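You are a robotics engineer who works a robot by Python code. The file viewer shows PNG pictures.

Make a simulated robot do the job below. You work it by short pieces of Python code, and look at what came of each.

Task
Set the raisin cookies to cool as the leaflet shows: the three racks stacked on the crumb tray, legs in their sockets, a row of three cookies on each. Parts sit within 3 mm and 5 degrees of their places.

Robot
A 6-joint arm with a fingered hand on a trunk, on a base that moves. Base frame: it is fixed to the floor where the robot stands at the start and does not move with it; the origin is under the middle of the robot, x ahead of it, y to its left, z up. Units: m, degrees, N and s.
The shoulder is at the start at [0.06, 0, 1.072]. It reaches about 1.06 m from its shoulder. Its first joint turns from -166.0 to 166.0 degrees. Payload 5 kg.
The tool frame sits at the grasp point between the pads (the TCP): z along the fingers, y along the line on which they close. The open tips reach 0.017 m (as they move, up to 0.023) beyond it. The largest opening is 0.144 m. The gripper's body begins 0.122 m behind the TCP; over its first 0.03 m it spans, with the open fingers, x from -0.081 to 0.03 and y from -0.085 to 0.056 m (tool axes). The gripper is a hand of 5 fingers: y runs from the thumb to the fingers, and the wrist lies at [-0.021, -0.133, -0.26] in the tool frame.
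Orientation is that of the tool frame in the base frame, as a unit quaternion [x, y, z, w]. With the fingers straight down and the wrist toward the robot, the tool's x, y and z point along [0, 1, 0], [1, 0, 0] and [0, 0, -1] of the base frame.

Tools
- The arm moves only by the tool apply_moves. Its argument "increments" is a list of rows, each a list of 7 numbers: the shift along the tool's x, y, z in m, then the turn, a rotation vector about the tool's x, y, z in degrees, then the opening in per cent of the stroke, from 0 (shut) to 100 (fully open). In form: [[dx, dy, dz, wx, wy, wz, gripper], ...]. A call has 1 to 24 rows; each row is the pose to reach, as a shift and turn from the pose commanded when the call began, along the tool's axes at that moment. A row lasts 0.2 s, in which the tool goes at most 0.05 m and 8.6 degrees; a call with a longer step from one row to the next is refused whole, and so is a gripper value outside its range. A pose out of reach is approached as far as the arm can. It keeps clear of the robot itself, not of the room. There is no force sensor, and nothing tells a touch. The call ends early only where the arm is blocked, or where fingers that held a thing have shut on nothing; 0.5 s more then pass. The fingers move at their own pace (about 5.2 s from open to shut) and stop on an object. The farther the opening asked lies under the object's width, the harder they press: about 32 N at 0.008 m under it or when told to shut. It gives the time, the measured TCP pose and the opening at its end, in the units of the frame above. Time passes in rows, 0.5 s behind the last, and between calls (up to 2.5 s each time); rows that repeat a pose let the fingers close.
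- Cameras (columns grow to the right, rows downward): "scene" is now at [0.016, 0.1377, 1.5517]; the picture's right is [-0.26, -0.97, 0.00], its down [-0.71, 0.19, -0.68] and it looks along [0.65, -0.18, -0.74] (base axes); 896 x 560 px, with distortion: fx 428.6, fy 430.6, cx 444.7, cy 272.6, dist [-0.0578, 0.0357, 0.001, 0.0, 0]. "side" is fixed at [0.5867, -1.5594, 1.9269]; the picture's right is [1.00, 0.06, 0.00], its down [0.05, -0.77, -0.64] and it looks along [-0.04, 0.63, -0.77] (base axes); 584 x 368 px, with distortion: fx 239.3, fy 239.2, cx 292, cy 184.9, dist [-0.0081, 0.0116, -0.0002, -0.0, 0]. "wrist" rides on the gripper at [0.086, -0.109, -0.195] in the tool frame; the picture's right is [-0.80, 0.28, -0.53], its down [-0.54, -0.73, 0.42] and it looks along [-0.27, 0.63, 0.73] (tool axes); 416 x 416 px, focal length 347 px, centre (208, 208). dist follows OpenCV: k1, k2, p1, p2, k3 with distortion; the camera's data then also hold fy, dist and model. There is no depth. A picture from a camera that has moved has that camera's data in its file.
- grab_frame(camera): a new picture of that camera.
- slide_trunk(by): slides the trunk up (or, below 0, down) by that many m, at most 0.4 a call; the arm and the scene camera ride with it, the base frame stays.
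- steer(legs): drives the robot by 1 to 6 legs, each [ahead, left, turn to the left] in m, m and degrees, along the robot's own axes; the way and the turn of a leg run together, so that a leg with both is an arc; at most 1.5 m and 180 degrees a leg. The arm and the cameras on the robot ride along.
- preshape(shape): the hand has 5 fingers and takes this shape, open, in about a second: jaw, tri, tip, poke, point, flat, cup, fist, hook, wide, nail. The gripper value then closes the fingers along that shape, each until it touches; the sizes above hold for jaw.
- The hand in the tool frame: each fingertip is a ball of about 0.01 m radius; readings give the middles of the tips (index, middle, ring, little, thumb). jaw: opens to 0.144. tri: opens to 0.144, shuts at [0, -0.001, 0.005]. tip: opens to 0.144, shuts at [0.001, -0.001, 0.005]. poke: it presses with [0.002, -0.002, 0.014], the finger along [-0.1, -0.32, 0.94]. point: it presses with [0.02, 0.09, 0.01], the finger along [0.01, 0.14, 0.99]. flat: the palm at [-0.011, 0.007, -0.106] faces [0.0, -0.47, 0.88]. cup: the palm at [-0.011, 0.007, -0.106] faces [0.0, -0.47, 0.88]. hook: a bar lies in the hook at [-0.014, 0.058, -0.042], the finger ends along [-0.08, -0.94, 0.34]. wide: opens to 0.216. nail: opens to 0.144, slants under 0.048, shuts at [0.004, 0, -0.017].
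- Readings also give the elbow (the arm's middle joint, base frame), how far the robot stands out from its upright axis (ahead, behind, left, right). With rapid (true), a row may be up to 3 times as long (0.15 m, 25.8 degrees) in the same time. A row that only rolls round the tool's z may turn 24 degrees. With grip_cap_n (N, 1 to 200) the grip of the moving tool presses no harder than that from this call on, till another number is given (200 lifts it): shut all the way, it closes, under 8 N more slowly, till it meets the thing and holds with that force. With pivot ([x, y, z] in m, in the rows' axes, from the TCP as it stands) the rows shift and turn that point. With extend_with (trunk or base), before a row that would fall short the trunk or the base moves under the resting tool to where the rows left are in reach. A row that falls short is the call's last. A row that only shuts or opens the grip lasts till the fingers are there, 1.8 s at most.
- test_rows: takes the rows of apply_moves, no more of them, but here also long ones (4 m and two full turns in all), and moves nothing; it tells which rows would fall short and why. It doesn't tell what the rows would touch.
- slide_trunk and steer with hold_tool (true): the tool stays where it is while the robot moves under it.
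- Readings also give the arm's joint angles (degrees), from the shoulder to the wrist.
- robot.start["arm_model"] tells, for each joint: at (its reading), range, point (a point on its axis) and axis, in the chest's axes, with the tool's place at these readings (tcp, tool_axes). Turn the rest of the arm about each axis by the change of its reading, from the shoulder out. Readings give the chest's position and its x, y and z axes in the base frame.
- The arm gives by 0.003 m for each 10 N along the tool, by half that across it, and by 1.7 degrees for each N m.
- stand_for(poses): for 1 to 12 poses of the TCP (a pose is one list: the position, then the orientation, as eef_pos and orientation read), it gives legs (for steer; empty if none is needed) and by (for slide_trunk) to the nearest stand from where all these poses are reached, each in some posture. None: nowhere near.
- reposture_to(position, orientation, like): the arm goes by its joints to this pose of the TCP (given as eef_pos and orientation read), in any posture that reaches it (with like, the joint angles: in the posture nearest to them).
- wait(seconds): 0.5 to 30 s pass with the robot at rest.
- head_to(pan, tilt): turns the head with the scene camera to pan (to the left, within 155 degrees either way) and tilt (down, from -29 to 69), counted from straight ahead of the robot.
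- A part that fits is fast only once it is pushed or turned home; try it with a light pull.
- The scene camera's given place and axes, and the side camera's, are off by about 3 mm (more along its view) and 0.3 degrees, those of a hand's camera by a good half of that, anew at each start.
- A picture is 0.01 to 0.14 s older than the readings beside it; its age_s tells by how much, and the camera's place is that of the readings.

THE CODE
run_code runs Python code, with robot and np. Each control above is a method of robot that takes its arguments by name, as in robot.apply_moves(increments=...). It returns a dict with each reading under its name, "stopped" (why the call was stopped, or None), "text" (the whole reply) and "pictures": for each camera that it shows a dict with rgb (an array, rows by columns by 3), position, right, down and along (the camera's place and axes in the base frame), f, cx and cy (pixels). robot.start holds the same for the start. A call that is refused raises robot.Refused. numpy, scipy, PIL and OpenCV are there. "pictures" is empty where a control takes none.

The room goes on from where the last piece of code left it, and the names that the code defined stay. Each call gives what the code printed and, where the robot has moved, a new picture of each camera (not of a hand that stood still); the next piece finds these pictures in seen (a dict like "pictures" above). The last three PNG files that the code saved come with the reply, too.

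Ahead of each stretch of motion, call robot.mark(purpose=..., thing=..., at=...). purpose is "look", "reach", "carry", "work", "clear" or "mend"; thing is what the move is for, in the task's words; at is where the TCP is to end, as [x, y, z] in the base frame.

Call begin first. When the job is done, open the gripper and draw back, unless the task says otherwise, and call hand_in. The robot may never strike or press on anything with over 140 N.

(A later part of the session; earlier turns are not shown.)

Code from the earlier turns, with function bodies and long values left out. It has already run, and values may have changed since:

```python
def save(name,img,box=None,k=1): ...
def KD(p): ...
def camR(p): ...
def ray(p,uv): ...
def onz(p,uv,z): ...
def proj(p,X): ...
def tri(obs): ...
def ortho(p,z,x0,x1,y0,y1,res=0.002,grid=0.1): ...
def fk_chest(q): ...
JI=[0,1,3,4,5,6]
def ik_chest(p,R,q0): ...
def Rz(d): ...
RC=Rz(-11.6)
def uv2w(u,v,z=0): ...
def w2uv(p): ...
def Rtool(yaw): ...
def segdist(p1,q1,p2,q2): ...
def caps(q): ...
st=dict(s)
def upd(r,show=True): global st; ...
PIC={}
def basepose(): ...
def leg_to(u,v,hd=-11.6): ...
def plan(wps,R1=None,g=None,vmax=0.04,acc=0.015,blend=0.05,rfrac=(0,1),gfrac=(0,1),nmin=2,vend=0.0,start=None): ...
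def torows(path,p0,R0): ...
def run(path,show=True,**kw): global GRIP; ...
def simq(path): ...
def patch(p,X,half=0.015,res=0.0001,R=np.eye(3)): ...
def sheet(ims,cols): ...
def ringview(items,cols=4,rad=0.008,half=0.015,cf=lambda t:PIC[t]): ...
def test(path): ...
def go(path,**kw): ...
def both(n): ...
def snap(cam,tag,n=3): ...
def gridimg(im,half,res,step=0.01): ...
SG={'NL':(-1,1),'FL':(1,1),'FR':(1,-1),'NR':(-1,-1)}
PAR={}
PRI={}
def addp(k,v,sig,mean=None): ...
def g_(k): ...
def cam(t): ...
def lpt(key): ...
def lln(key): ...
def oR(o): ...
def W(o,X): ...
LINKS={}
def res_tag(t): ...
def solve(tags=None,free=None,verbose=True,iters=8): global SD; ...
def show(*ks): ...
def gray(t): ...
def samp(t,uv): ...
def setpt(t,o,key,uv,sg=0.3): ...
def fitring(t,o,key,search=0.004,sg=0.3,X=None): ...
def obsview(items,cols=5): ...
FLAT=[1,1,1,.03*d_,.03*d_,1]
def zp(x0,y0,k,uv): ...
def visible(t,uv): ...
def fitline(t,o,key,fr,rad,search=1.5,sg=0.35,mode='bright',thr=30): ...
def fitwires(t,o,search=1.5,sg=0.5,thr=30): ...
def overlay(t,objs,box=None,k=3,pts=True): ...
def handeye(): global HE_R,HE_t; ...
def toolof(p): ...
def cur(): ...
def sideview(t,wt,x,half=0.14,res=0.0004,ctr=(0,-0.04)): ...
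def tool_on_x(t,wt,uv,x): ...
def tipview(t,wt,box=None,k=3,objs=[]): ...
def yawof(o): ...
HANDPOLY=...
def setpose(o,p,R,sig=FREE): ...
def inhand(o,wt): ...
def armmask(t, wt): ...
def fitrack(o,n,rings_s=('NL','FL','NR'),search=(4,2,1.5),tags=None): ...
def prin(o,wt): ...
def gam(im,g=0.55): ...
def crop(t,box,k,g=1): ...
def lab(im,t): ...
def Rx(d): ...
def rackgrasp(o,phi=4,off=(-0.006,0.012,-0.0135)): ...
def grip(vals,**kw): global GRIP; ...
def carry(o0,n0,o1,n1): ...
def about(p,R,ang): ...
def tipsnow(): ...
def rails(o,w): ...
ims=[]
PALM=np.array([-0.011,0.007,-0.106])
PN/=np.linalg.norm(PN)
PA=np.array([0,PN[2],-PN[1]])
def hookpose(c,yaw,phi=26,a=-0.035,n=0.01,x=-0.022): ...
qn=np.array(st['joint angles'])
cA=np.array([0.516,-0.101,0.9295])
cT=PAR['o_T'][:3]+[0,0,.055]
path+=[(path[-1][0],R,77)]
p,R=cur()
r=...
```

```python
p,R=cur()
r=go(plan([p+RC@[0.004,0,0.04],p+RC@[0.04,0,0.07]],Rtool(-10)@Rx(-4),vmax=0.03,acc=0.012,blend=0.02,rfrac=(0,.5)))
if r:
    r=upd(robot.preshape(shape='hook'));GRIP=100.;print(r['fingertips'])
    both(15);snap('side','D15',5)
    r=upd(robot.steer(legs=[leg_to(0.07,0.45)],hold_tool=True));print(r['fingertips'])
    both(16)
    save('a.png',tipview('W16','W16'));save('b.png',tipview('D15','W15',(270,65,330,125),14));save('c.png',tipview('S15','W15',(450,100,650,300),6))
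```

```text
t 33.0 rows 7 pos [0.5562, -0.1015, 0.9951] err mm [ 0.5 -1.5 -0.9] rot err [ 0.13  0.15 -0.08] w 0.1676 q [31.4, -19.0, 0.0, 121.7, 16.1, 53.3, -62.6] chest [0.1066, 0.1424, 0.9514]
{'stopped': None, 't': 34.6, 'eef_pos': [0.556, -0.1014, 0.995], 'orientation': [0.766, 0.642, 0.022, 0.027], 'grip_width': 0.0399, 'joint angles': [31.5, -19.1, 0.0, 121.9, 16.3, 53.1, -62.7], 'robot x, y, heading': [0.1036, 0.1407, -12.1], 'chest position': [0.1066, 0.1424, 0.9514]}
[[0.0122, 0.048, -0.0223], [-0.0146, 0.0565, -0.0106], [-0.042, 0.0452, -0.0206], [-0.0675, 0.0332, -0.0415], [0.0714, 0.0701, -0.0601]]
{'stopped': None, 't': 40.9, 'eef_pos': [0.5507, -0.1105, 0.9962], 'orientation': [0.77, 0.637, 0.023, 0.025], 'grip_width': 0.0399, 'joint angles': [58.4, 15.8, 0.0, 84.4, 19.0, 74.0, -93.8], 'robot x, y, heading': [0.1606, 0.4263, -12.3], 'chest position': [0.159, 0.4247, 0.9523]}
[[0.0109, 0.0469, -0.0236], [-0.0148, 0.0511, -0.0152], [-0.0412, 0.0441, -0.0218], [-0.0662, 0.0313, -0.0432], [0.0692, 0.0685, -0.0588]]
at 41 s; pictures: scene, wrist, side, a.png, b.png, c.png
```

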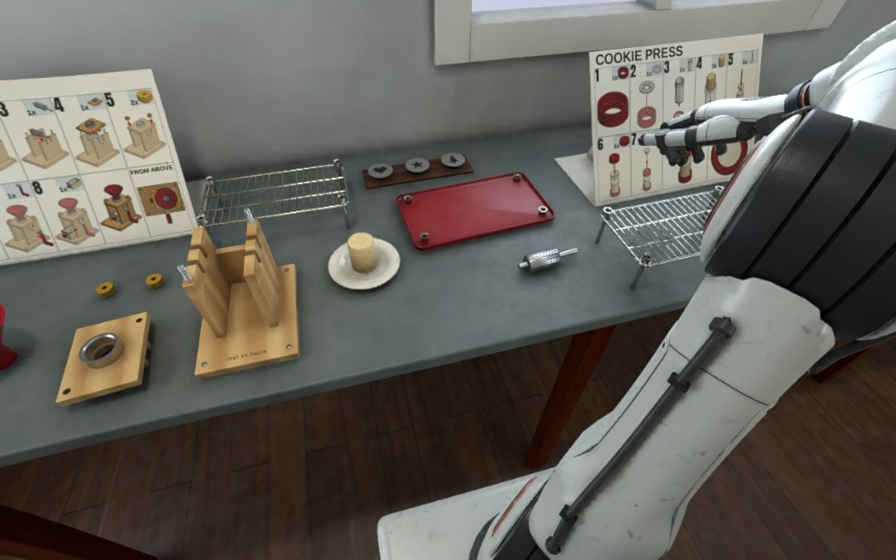

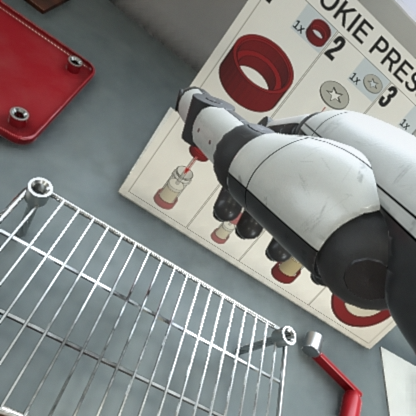

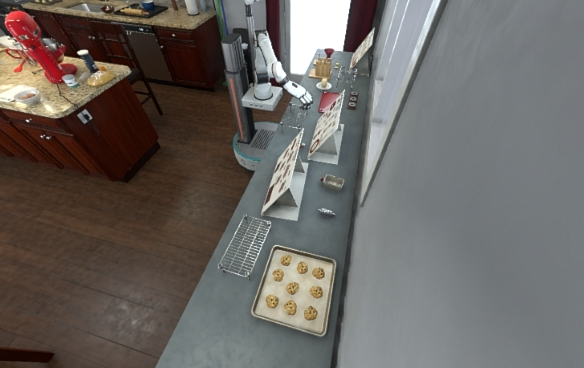

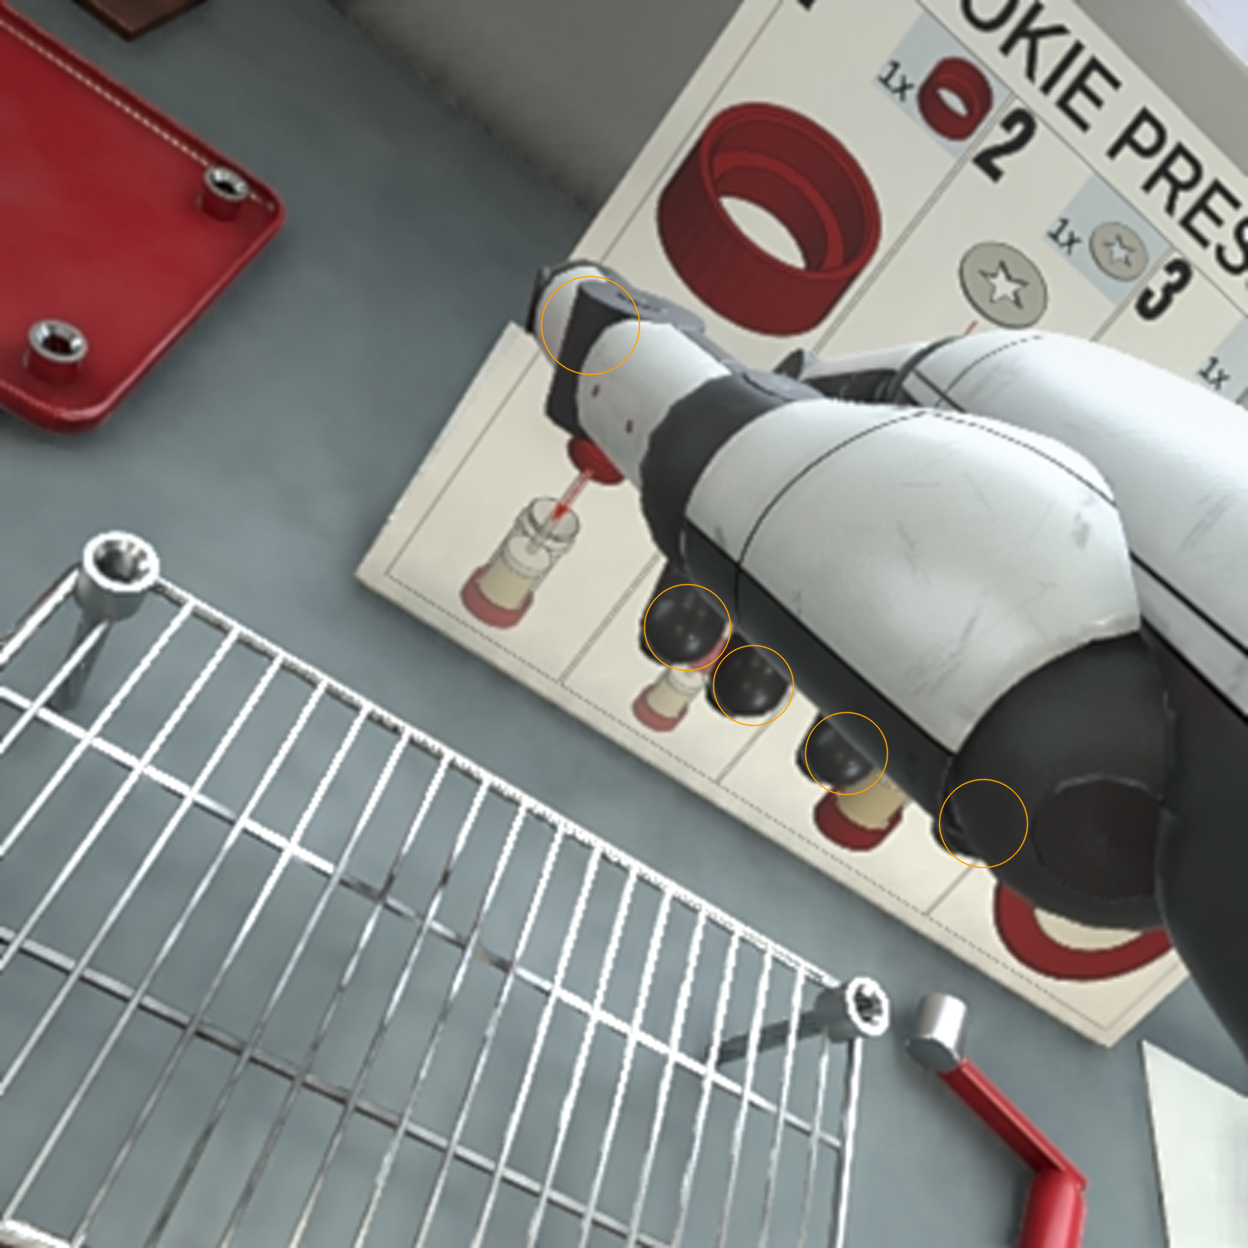

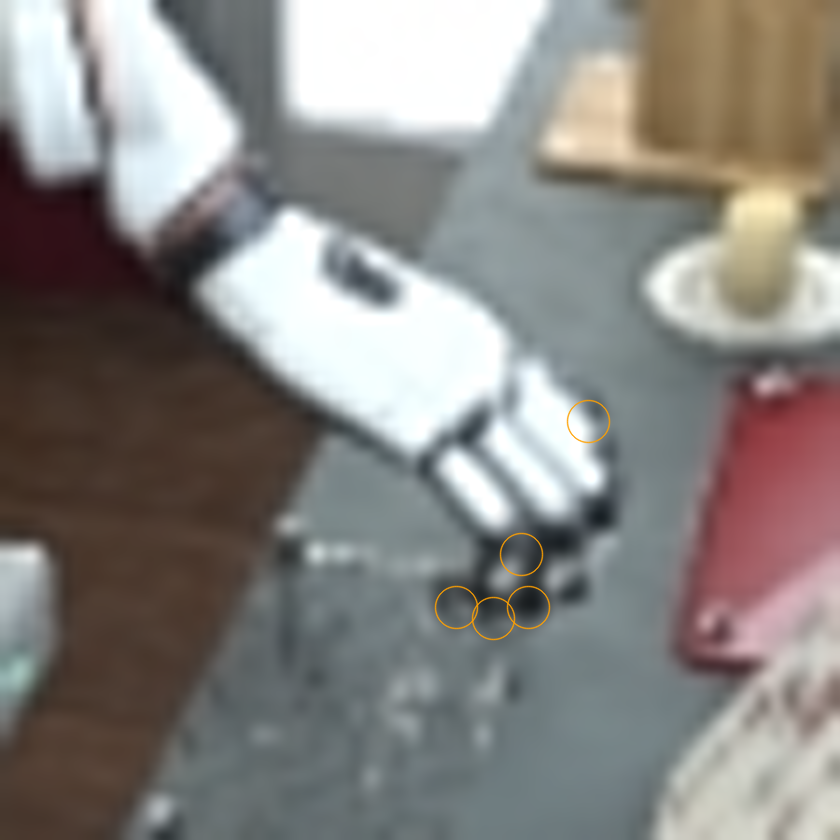

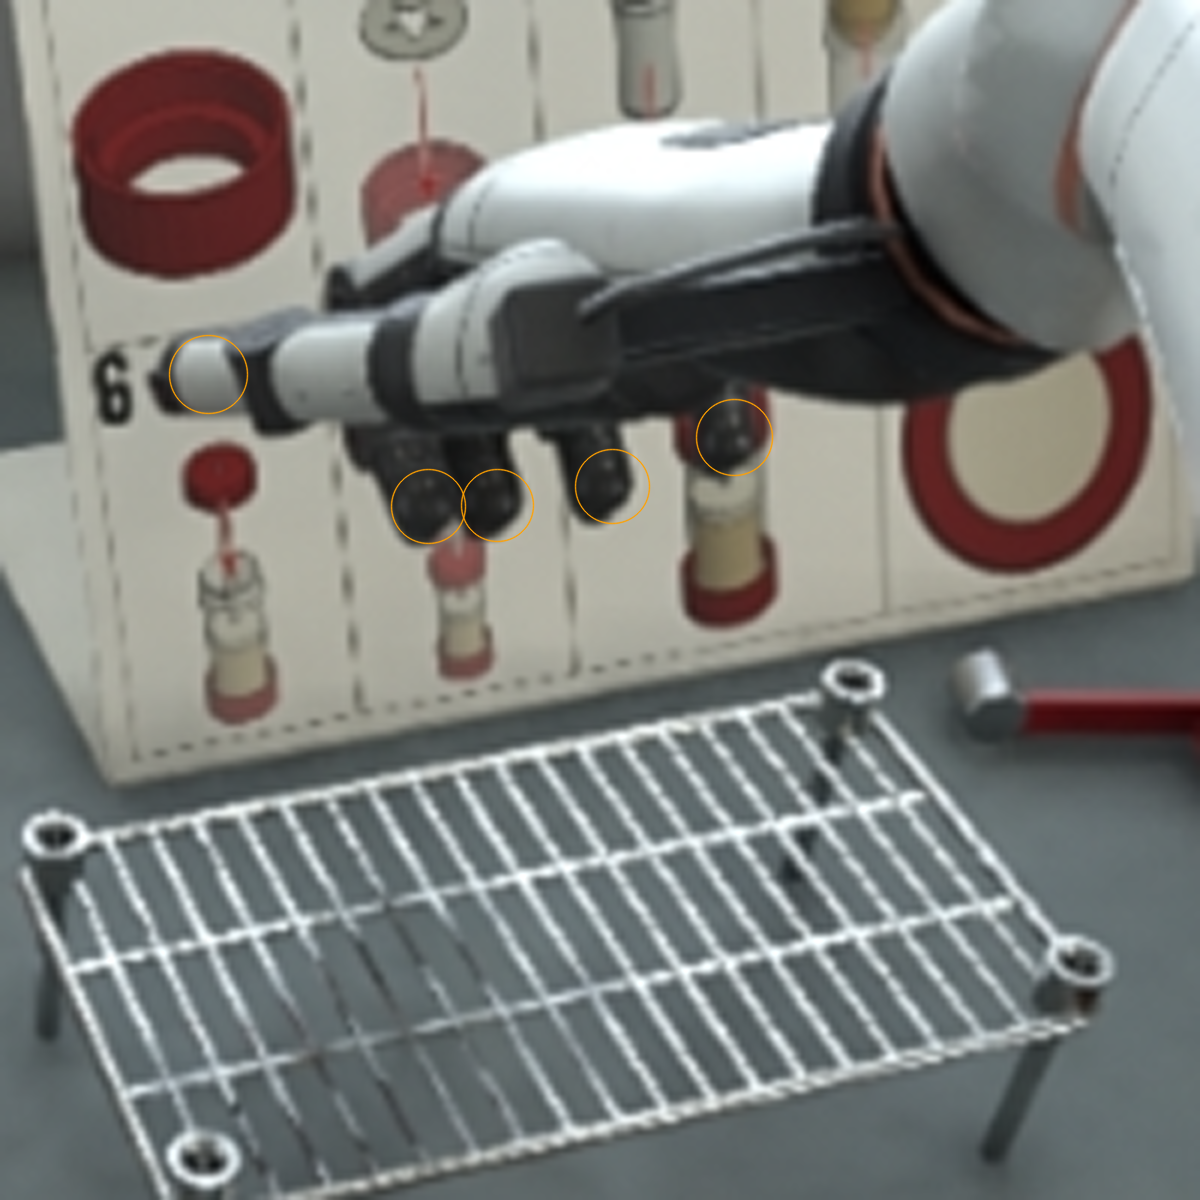

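```python
def an(ft): d=np.array(ft)-PALM;return (np.c_[np.array(ft)[:,0],d@PA,d@PN]*1000).round(1)
HOOKPOLY=np.array([(172,95),(195,82),(240,105),(265,112),(320,106),(370,110),(416,130),(416,365),(392,322),(360,315),(308,285),(265,268),(235,245),(208,220),(210,165),(178,140)])
HANDPOLY_W=HANDPOLY;HANDPOLY=HOOKPOLY
c6=cam('S15');P=[onz(c6,zp(450,100,6,uv),0.9413) for uv in [(203,1160),(52,837),(853,682),(1078,965)]]
d=P[0]+P[1]-P[2]-P[3]
setpose('A15',np.mean(P,0)-[0,0,g_('hs')],Rz(np.degrees(np.arctan2(-d[0],d[1]))),FLAT)
LINKS['A15']=lambda:(PAR['o_A15'][2]-g_('zt')-g_('hf'))/1e-4
fitrack('A15',15,('NL','FL','NR','FR'),(2,1.5));fitrack('A15',16,('NL','FL'),(2,1.5))
for t in ['W15','W16']:
    print(fitring(t,'A15',('ring','FR'),.003,.5),[fitring(t,'T',('sock',k)) for k in ['FR','NR']])
print([fitring('S16','T',('sock',k)) for k in SG])
CAL=['S0','S1','S2','S4','W0','W3','W4','S6','W6','S15','W15','S16','W16','S5','W5']
solve(CAL);show('o_T','o_A15','m_scene','m_wrist','a','b','hs','hf','s');handeye();print(-HE_R.T@HE_t)
ph,Rh=hookpose(PAR['o_A15'][:3],yawof('A15'),28,a=-0.035,n=0.088,x=-0.04)
robot.mark(purpose='look',thing='first rack',at=ph.tolist())
r=go(plan([ph],Rh,g=50,vmax=0.02,acc=0.01,nmin=10));print(an(r['fingertips']),an(tipsnow()))
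both(17)
r=grip([0],grip_cap_n=20);print(an(r['fingertips']),an(tipsnow()))
both(18);snap('side','D18',5)
save('a.png',sheet([tipview('W17','W17',k=2),tipview('W18','W18',k=2)],2));save('b.png',tipview('D18','W18',(265,70,325,130),14))
```

```text
rms {'S15': 0.7, 'W15': 0.49}
[118, 80]
o_A15 [ 523.31 -104.61  929.33    0.      0.    -10.53] +- [0.09 0.06 0.08 0.03 0.03 0.05]
rms {'S16': 0.69, 'W16': 0.37}
[63, 80]
o_A15 [ 524.26 -104.88  929.51   -0.01   -0.01  -10.55] +- [0.1  0.06 0.08 0.03 0.03 0.05]
[-1.2 -0.2] [array([-1.2, -1.2]), array([-1., -1.])]
[ 0.2 -0.6] [array([ 1.4, -0.2]), array([ 1.2, -0.4])]
[array([ 0. , -0.6]), array([ 0.8, -0.4]), array([ 0.8, -1.6]), array([-0.4, -0.8])]
rms {'S0': 0.29, 'S1': 0.21, 'S2': 0.28, 'S4': 0.28, 'W0': 0.91, 'W3': 0.62, 'W4': 0.22, 'S6': 0.22, 'W6': 0.33, 'S15': 0.2, 'W15': 0.3, 'S16': 0.5, 'W16': 0.35, 'S5': 0.24, 'W5': 0.18}
o_T [798.63 175.65 879.57   0.    -0.01  -8.28] +- [1.21 1.36 1.78 0.03 0.03 0.07]
o_A15 [ 523.52 -104.65  929.54   -0.     -0.    -10.53] +- [1.12 1.29 1.68 0.03 0.03 0.06]
m_scene [ 0.67  1.27 -2.04  0.03  0.26 -0.4 ] +- [1.36 1.52 2.1  0.07 0.05 0.05]
m_wrist [-0.9  -0.15 -0.38 -0.03 -0.06  0.07] +- [1.27 1.25 1.59 0.06 0.05 0.06]
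a [61.1] +- [0.11]
b [126.29] +- [0.12]
hs [11.75] +- [0.19]
hf [68.33] +- [0.77]
s [13.53] +- [0.01]
[ 0.0864 -0.1081 -0.1937]
t 44.1 rows 10 pos [0.6084, -0.0772, 0.9199] err mm [-1.4  2.6 -0.9] rot err [0.08 0.16 0.09] w 0.0197 q [59.8, 14.7, 0.0, 109.1, 64.9, 62.7, -131.6] chest [0.159, 0.4247, 0.9523]
[[ 11.1  35.6  48. ]
 [-14.7  39.7  52.1]
 [-38.7  30.7  49.5]
 [-63.   19.2  36.4]
 [ 69.2  76.5  12.7]] [[ 10.1  36.7  47.5]
 [-15.5  41.5  51.5]
 [-39.7  31.7  48.5]
 [-63.2  19.7  35.5]
 [ 69.7  78.5  11.4]]
t 46.4 None w 0.0022 [[0.01, 0.0043, -0.0762], [-0.0141, 0.0046, -0.072], [-0.0389, 0.0002, -0.078], [-0.0623, -0.0024, -0.0859], [0.055, 0.075, -0.0622]]
[[ 10.   11.7  27.6]
 [-14.1  13.9  31.1]
 [-38.9   7.2  27.9]
 [-62.3   1.2  22.2]
 [ 55.   80.6   6.6]] [[ 10.6  12.1  27.6]
 [-14.4  14.7  30.6]
 [-39.    8.1  27.6]
 [-62.4   2.2  21.6]
 [ 55.   82.1   6.3]]
at 46 s; pictures: scene, wrist, side, a.png, b.png
```

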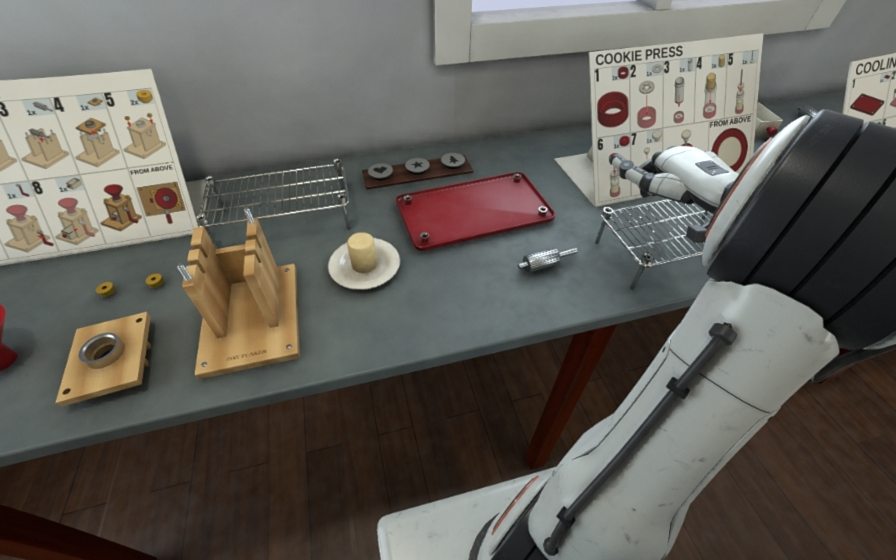

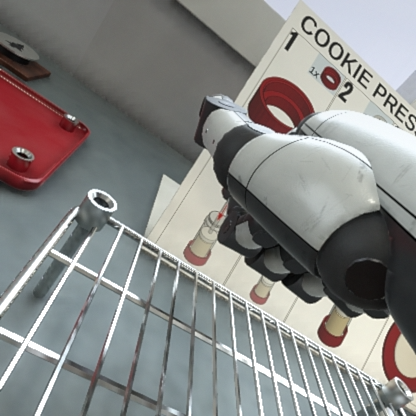

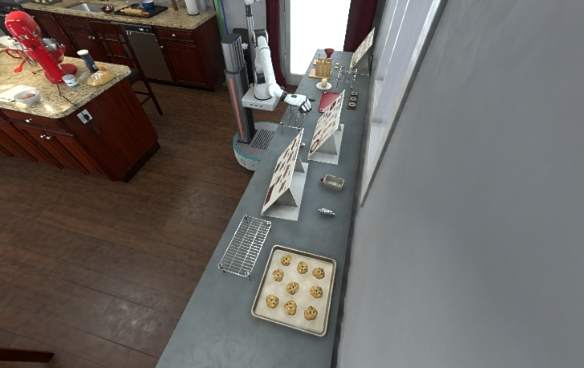

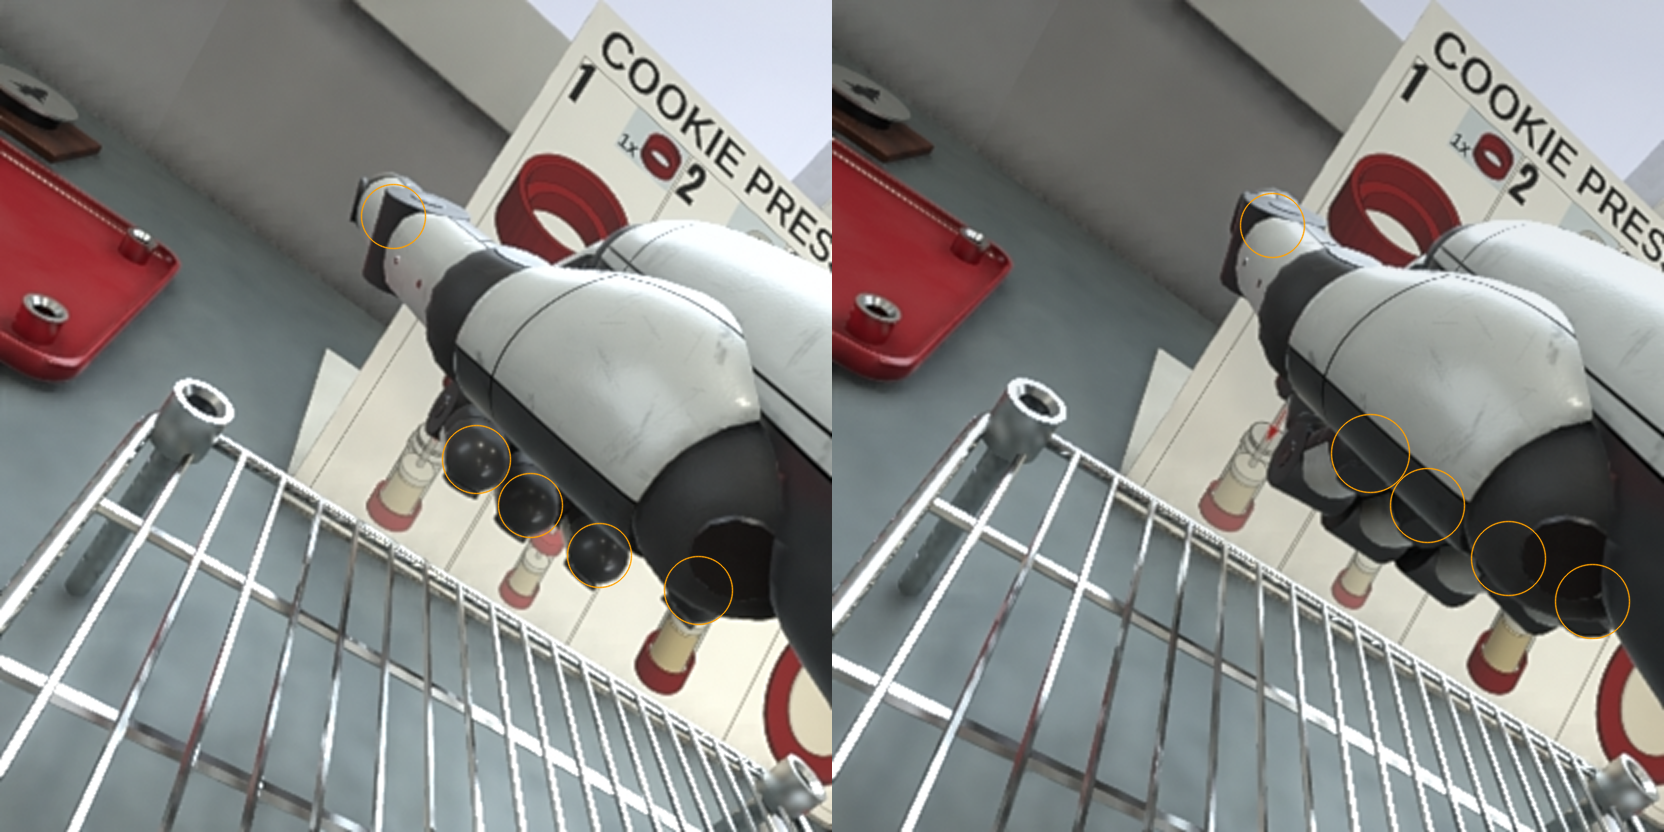

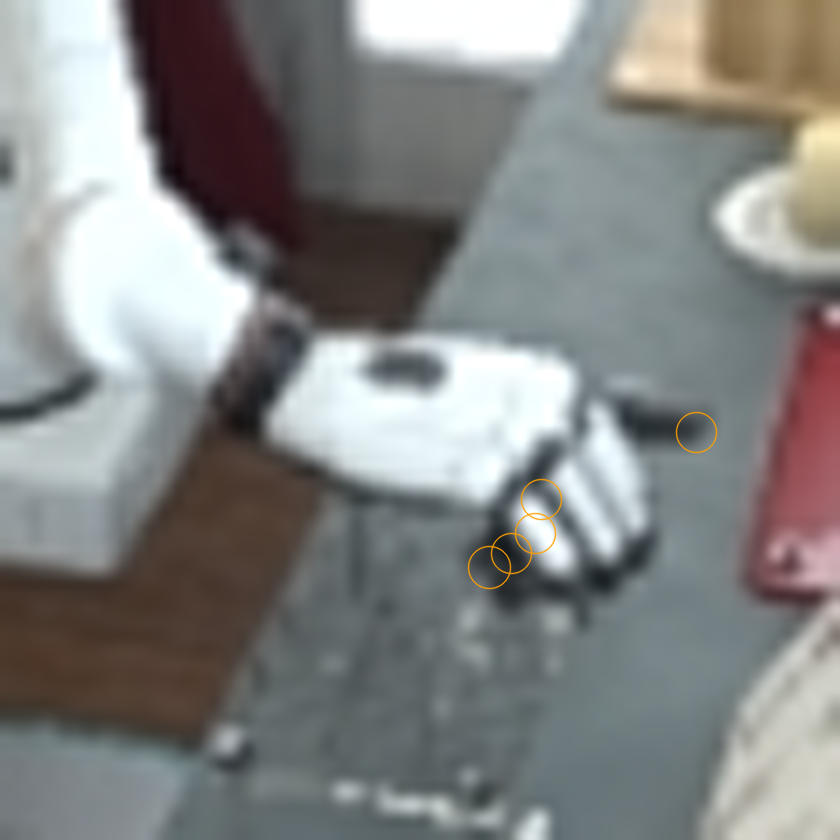

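```python
for x in (-0.0285,-0.030,-0.0315):
  for t,uv,tp in [('W0',zp(190,130,6,(555,428)),zp(190,130,6,(467,545))),('W6',zp(190,135,6,(545,415)),zp(190,135,6,(460,550))),('W8',zp(190,150,6,(555,305)),None),('W11',zp(190,150,6,(547,310)),None)]:
    B=tool_on_x(t,t,uv,x);C=np.array(PIC[t]['st']['fingertips'][2]) if tp is None else tool_on_x(t,t,tp,-0.039)
    print(x,t,B[1:],C[1:],np.linalg.norm((C-B)[1:]).round(4),np.degrees(np.arctan2((C-B)[1],(C-B)[2])).round(0))
def rackframe(rho=35,zt=-0.0205,dm=0.002,ds=0.010):
    r_=np.radians(rho);Y=np.array([np.cos(r_),0,np.sin(r_)]);H=np.array([np.sin(r_),0,-np.cos(r_)]);y=np.array([0,1.,0]);M=np.array([-0.016,0.083,0.0055]);ph=0.18
    for _ in range(10):
        X=y*np.cos(ph)-H*np.sin(ph);Z=y*np.sin(ph)+H*np.cos(ph);F=M-0.0115*X+dm*Z;ph=np.arcsin((np.array([0,0,zt])@H-F@H)/0.14)
    return F-0.07*X+0.002*Z+ds*Y,np.stack([X,Y,Z],1),np.degrees(ph)
t_,M_,ph=rackframe();print(t_,M_,ph,np.linalg.det(M_))
def toolfor(c,Rr,t_,M_): R=Rr@M_.T;return np.array(c)-R@t_,R
for w in ['W7','W4','W11','W6']: print(w,((np.array(PIC[w]['st']['fingertips'])-t_)@M_*1000).round(1).tolist())
gA,Rg=toolfor(PAR['o_A15'][:3],oR('A15'),t_,M_)
path=plan([cur()[0]+[0,0,0.05],gA+[0,0,0.06]],Rg);print(simq(path),test(path)['text'])
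pT,RT=toolfor(PAR['o_T'][:3]+[0,0,.055],oR('T'),t_,M_)
print(simq(path+[(gA,Rg,0),(pT+[0,0,.2],RT,0),(pT,RT,0)])[-3:])
```

```text
-0.0285 W0 [ 0.0808 -0.0285] [0.0839 0.0017] 0.0303 6.0
-0.0285 W6 [ 0.0782 -0.0275] [0.0768 0.0009] 0.0284 -3.0
-0.0285 W8 [ 0.0817 -0.0282] [ 0.08   -0.0008] 0.0275 -3.0
-0.0285 W11 [ 0.0817 -0.0267] [0.0814 0.0003] 0.027 -1.0
-0.03 W0 [ 0.0833 -0.0263] [0.0839 0.0017] 0.028 1.0
-0.03 W6 [ 0.0806 -0.0253] [0.0768 0.0009] 0.0265 -8.0
-0.03 W8 [ 0.0841 -0.0261] [ 0.08   -0.0008] 0.0256 -9.0
-0.03 W11 [ 0.0841 -0.0246] [0.0814 0.0003] 0.025 -6.0
-0.0315 W0 [ 0.0857 -0.0242] [0.0839 0.0017] 0.0259 -4.0
-0.0315 W6 [ 0.0831 -0.0232] [0.0768 0.0009] 0.0249 -15.0
-0.0315 W8 [ 0.0866 -0.024 ] [ 0.08   -0.0008] 0.0241 -16.0
-0.0315 W11 [ 0.0866 -0.0224] [0.0814 0.0003] 0.0233 -13.0
[ 0.0032  0.0037 -0.0045] [[-0.1079  0.8192  0.5633]
 [ 0.9821  0.      0.1882]
 [ 0.1542  0.5736 -0.8045]] 10.847222061948932 1.0
W7 [[95.9, 0.9, 26.0], [99.2, -18.2, 11.9], [101.7, -40.1, 3.3], [95.9, -74.8, 11.8], [-106.3, -7.0, -19.1]]
W4 [[90.7, 3.9, 19.8], [91.4, -14.6, 4.6], [96.4, -36.9, -2.7], [91.0, -70.8, 6.0], [-98.8, -3.4, -19.8]]
W11 [[77.4, 9.7, 10.5], [79.0, -10.4, -3.5], [81.7, -32.2, -13.3], [69.0, -61.0, -9.7], [-84.6, 1.0, -22.8]]
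W6 [[70.8, 10.4, 7.1], [73.3, -9.7, -4.9], [76.4, -32.1, -14.8], [73.7, -64.8, -7.1], [-77.2, 2.5, -24.3]]
[[  60.   15.    0.  108.   62.   64. -129.    0.]
 [  60.   16.    0.  103.   55.   68. -121.    0.]
 [  62.   18.    0.   96.   46.   76. -113.    0.]
 [  65.   22.    0.   88.   37.   86. -109.    0.]
 [  66.   28.    0.   80.   30.   97. -106.    0.]
 [  68.   33.    0.   73.   24.  106. -105.    0.]
 [  68.   36.    0.   67.   20.  112. -104.    0.]
 [  68.   38.    0.   65.   18.  115. -104.    0.]] every row is in reach
fingertips at the last pose, as now bent (base frame): [[0.507, -0.137, 1.052], [0.507, -0.156, 1.035], [0.5, -0.179, 1.025], [0.495, -0.202, 1.018], [0.581, -0.106, 1.079]]
[[  68.   40.    0.   70.   21.  109. -107.    0.]
 [  32.   15.    0.   79.   33.   83.  -63.    0.]
 [  32.   21.    0.   99.   50.   68.  -84.    0.]]
at 46 s; pictures: scene, wrist, side
```

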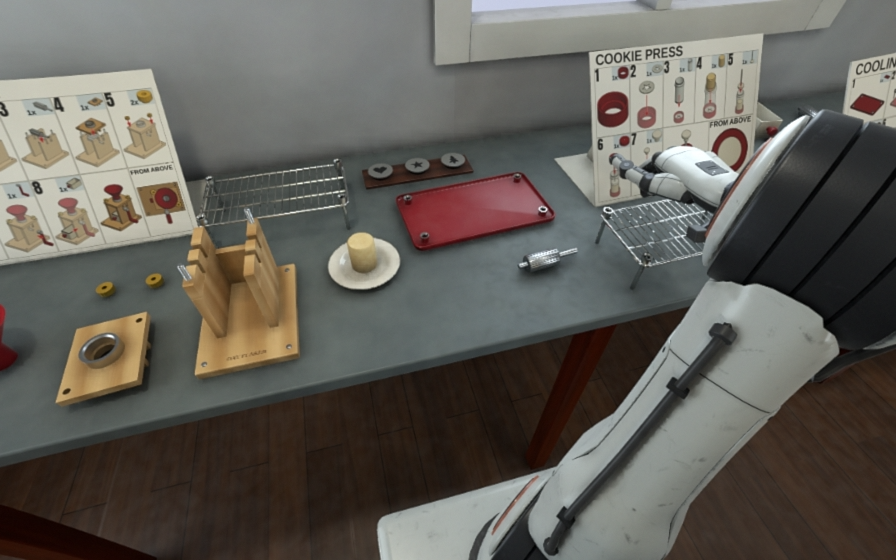

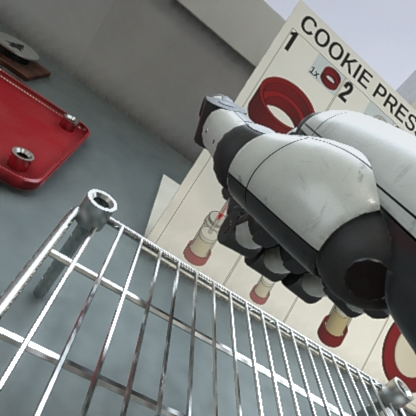

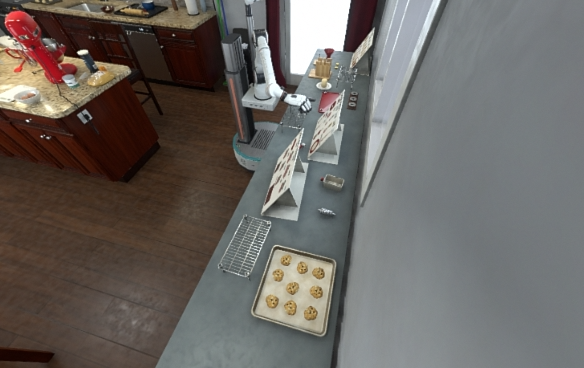

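```python
def rackframe(rho=4,zt=-0.0213,zm=-0.002,xc=-0.027,yc=0.002):
    r_=np.radians(rho);Y=np.array([np.cos(r_),0,np.sin(r_)]);H=np.array([np.sin(r_),0,-np.cos(r_)]);y=np.array([0,1.,0])
    Nn=np.array([0,-0.069+yc,zt]);F=np.array([-0.016,0.069+yc,zm]);ph=np.arcsin((Nn@H-F@H)/0.14)
    X=y*np.cos(ph)-H*np.sin(ph);Z=y*np.sin(ph)+H*np.cos(ph)
    return Nn+0.07*X+0.002*Z+xc*Y,np.stack([X,Y,Z],1),np.degrees(ph)
def rails(o,w):
    t_,R_=inhand(o,w);f=lambda s,x:(lambda P:((P+R_[:,1]*(x-P[0])/R_[0,1])[1:]*1000).round(1))(t_+R_@[s*.07,0,-.002])
    print(o,'thumb',f(-1,0),'index',f(1,.009),'middle',f(1,-.016),'ring',f(1,-.039),'feet z',[float(round(W(o,lpt(('foot',n)))[2],4)) for n in SG])
GT,GM,ph=rackframe();print(GT,ph)
gA,Rg=toolfor(PAR['o_A15'][:3],oR('A15'),GT,GM)
robot.mark(purpose='reach',thing='first rack',at=gA.tolist())
p,R=cur()
path=plan([p+RC@[-0.02,0,0.04],gA+[0,0,0.055]],Rg,vmax=0.03,acc=0.012)
print([round(min((pp+RR@(PALM+0.05*PA+0.06*PN))[2],(pp+RR@(PALM+0.01*PA+0.055*PN))[2]),3) for pp,RR,g in path])
r=go(path)
r=upd(robot.preshape(shape='wide'));GRIP=100.;HANDPOLY=HANDPOLY_W
r=go(plan([gA],Rg,g=76,vmax=0.012,acc=0.006))
both(19);prin('A15','W19');rails('A15','W19')
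save('a.png',tipview('W19','W19',objs=['A15']))
```

```text
[-0.0275  0.0025 -0.015 ] 8.36585761504323
[np.float64(0.962), np.float64(0.976), np.float64(0.993), np.float64(1.0), np.float64(1.002), np.float64(1.003), np.float64(1.003)]
t 48.3 rows 7 pos [0.5309, -0.078, 0.9701] err mm [ 0.8 -1.5  1.3] rot err [ 0.02 -0.21 -0.28] w 0.0004 q [62.2, 11.9, 0.0, 95.1, 27.8, 73.8, -102.5] chest [0.1589, 0.4246, 0.9523]
{'stopped': None, 't': 49.2, 'eef_pos': [0.531, -0.0783, 0.9699], 'orientation': [0.765, 0.639, 0.074, 0.036], 'grip_width': 0.1783, 'joint angles': [62.2, 12.0, 0.0, 95.0, 27.8, 74.0, -102.9], 'robot x, y, heading': [0.1605, 0.4262, -12.3], 'chest position': [0.1589, 0.4246, 0.9523]}
t 51.5 rows 8 pos [0.5255, -0.0752, 0.9167] err mm [-2.   0.4  1.2] rot err [-0.09 -0.15 -0.1 ] w 0.1675 q [62.5, 13.7, 0.0, 100.5, 32.7, 68.3, -107.4] chest [0.1589, 0.4246, 0.9523]
in hand [-27.7   4.5 -13.5] [ 8.53 -3.92  0.21]
A15 thumb [-65.1 -20. ] index [73.3  1.4] middle [73.4 -0.3] ring [73.4 -1.8] feet z [0.8612, 0.8612, 0.8612, 0.8612]
at 52 s; pictures: scene, wrist, side, a.png
```

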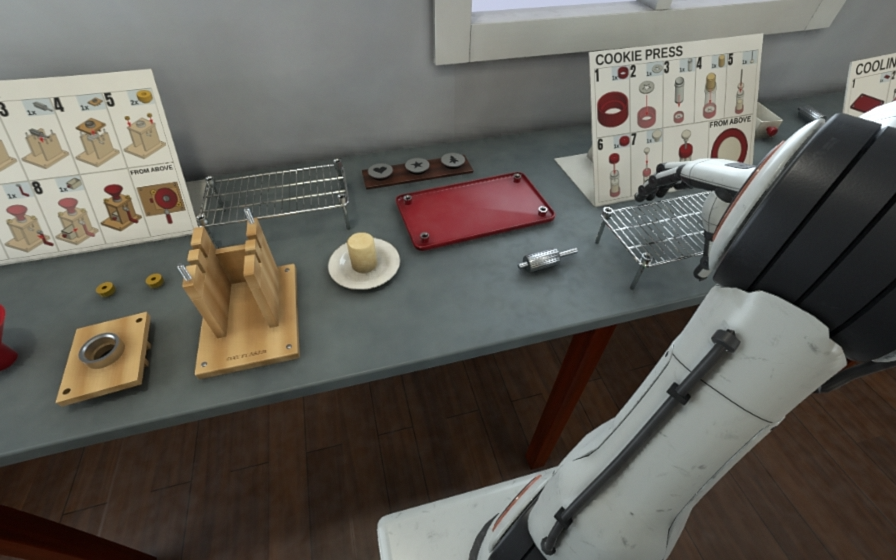

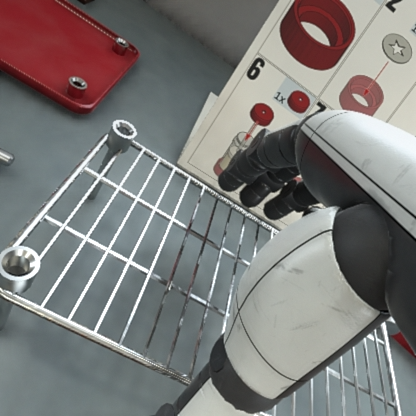

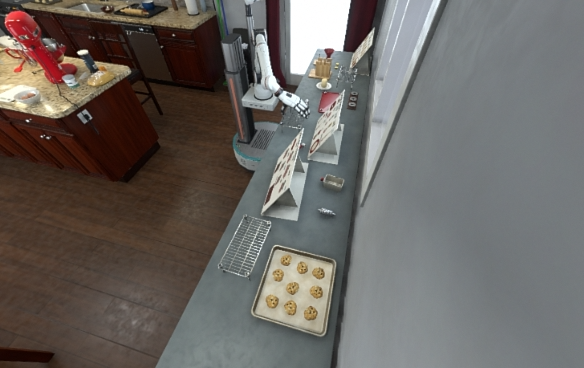

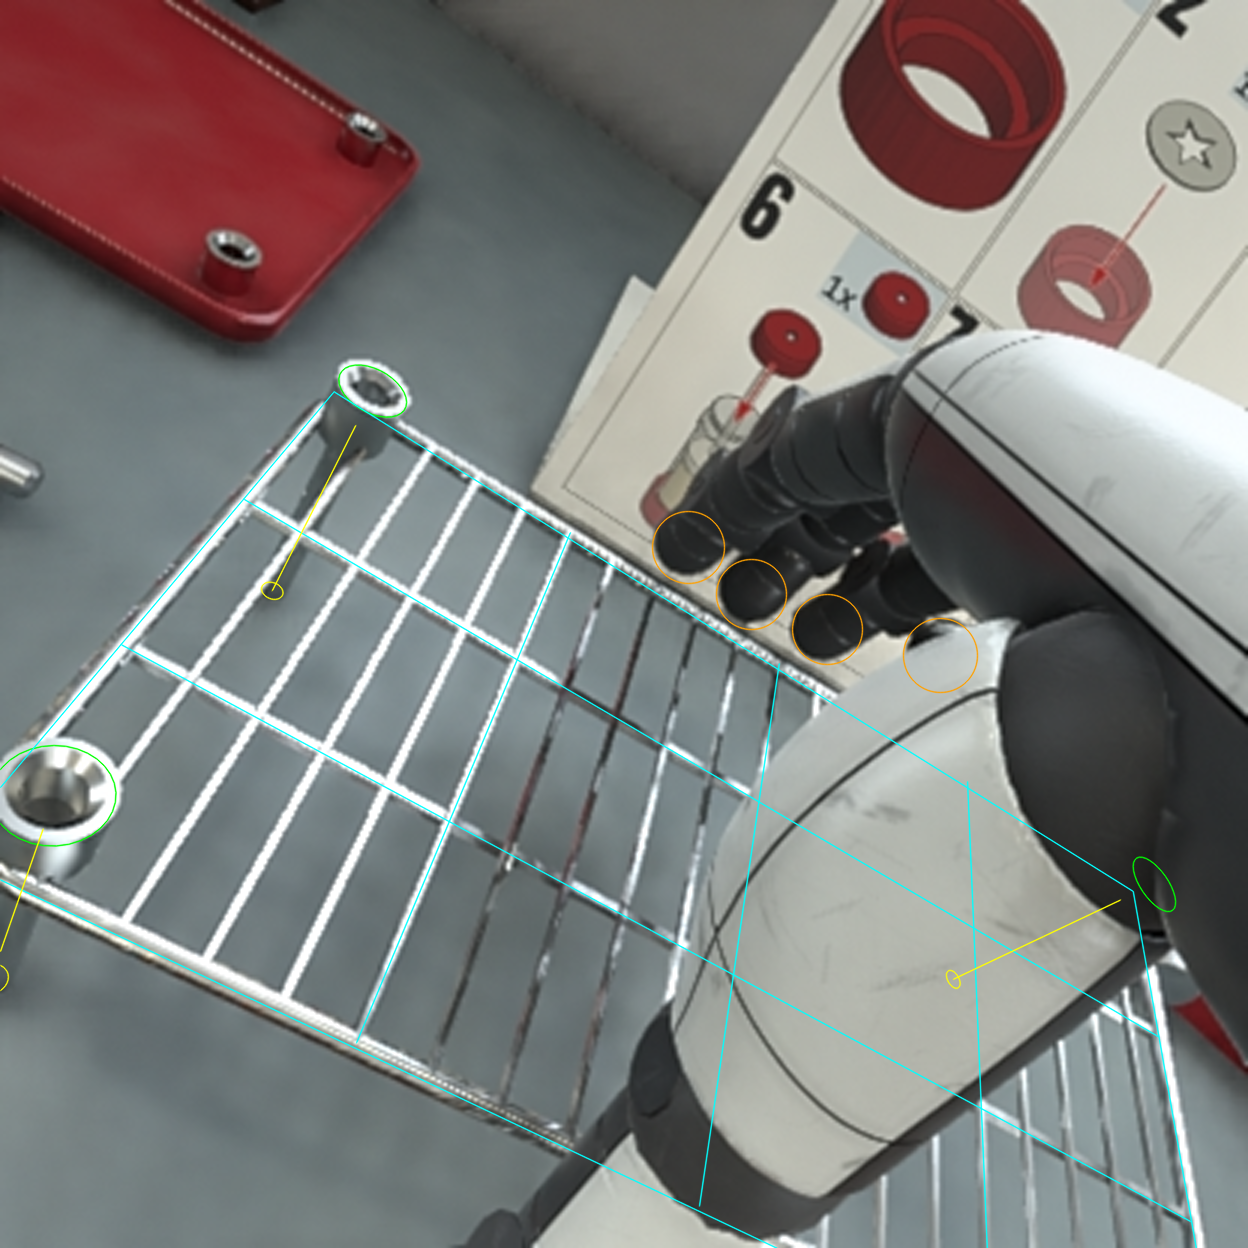

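```python
r=go([(gA,Rg,72),(gA,Rg,50)],grip_cap_n=24);print(r['fingertips'])
both(20);print(PIC['S19']['position'],PIC['S20']['position'])
setpose('A20',PAR['o_A15'][:3],oR('A15'));fitrack('A20',20,('NL','FL'));prin('A20','W20');rails('A20','W20')
save('a.png',tipview('W20','W20',objs=['A20']))
save('b.png',sheet([lab(crop(t,(115,316,235,416),6,.55),t) for t in ['W11','W20']]+[crop(t,(190,150,310,250),6,.5) for t in ['W11','W20']],2))
```

```text
t 53.0 rows 2 pos [0.528, -0.0757, 0.9191] err mm [0.5 0.8 2.3] rot err [ 0.47  0.72 -0.13] w 0.1377 q [62.1, 14.1, 0.0, 99.5, 31.2, 68.8, -105.7] chest [0.1588, 0.4248, 0.9524]
[[0.0093, 0.0846, 0.0034], [-0.0154, 0.0813, 0.0056], [-0.0385, 0.0832, 0.0008], [-0.0608, 0.0768, -0.0252], [-0.0001, -0.0811, 0.0024]]
[0.2038 0.5528 1.4317] [0.2036 0.553  1.4318]
rms {'S20': 1.07, 'W20': 0.58}
[37, 40]
o_A20 [ 525.03 -103.42  930.49    0.09   -0.6   -11.25] +- [0.24 0.08 0.28 0.15 0.25 0.08]
in hand [-26.9   3.2 -13.7] [ 6.95 -4.27  0.81]
A20 thumb [-66.3 -18.2] index [72.8 -0.5] middle [72.5 -2.4] ring [72.3 -4.1] feet z [0.8617, 0.863, 0.8626, 0.8613]
at 53 s; pictures: scene, wrist, side, a.png, b.png
```

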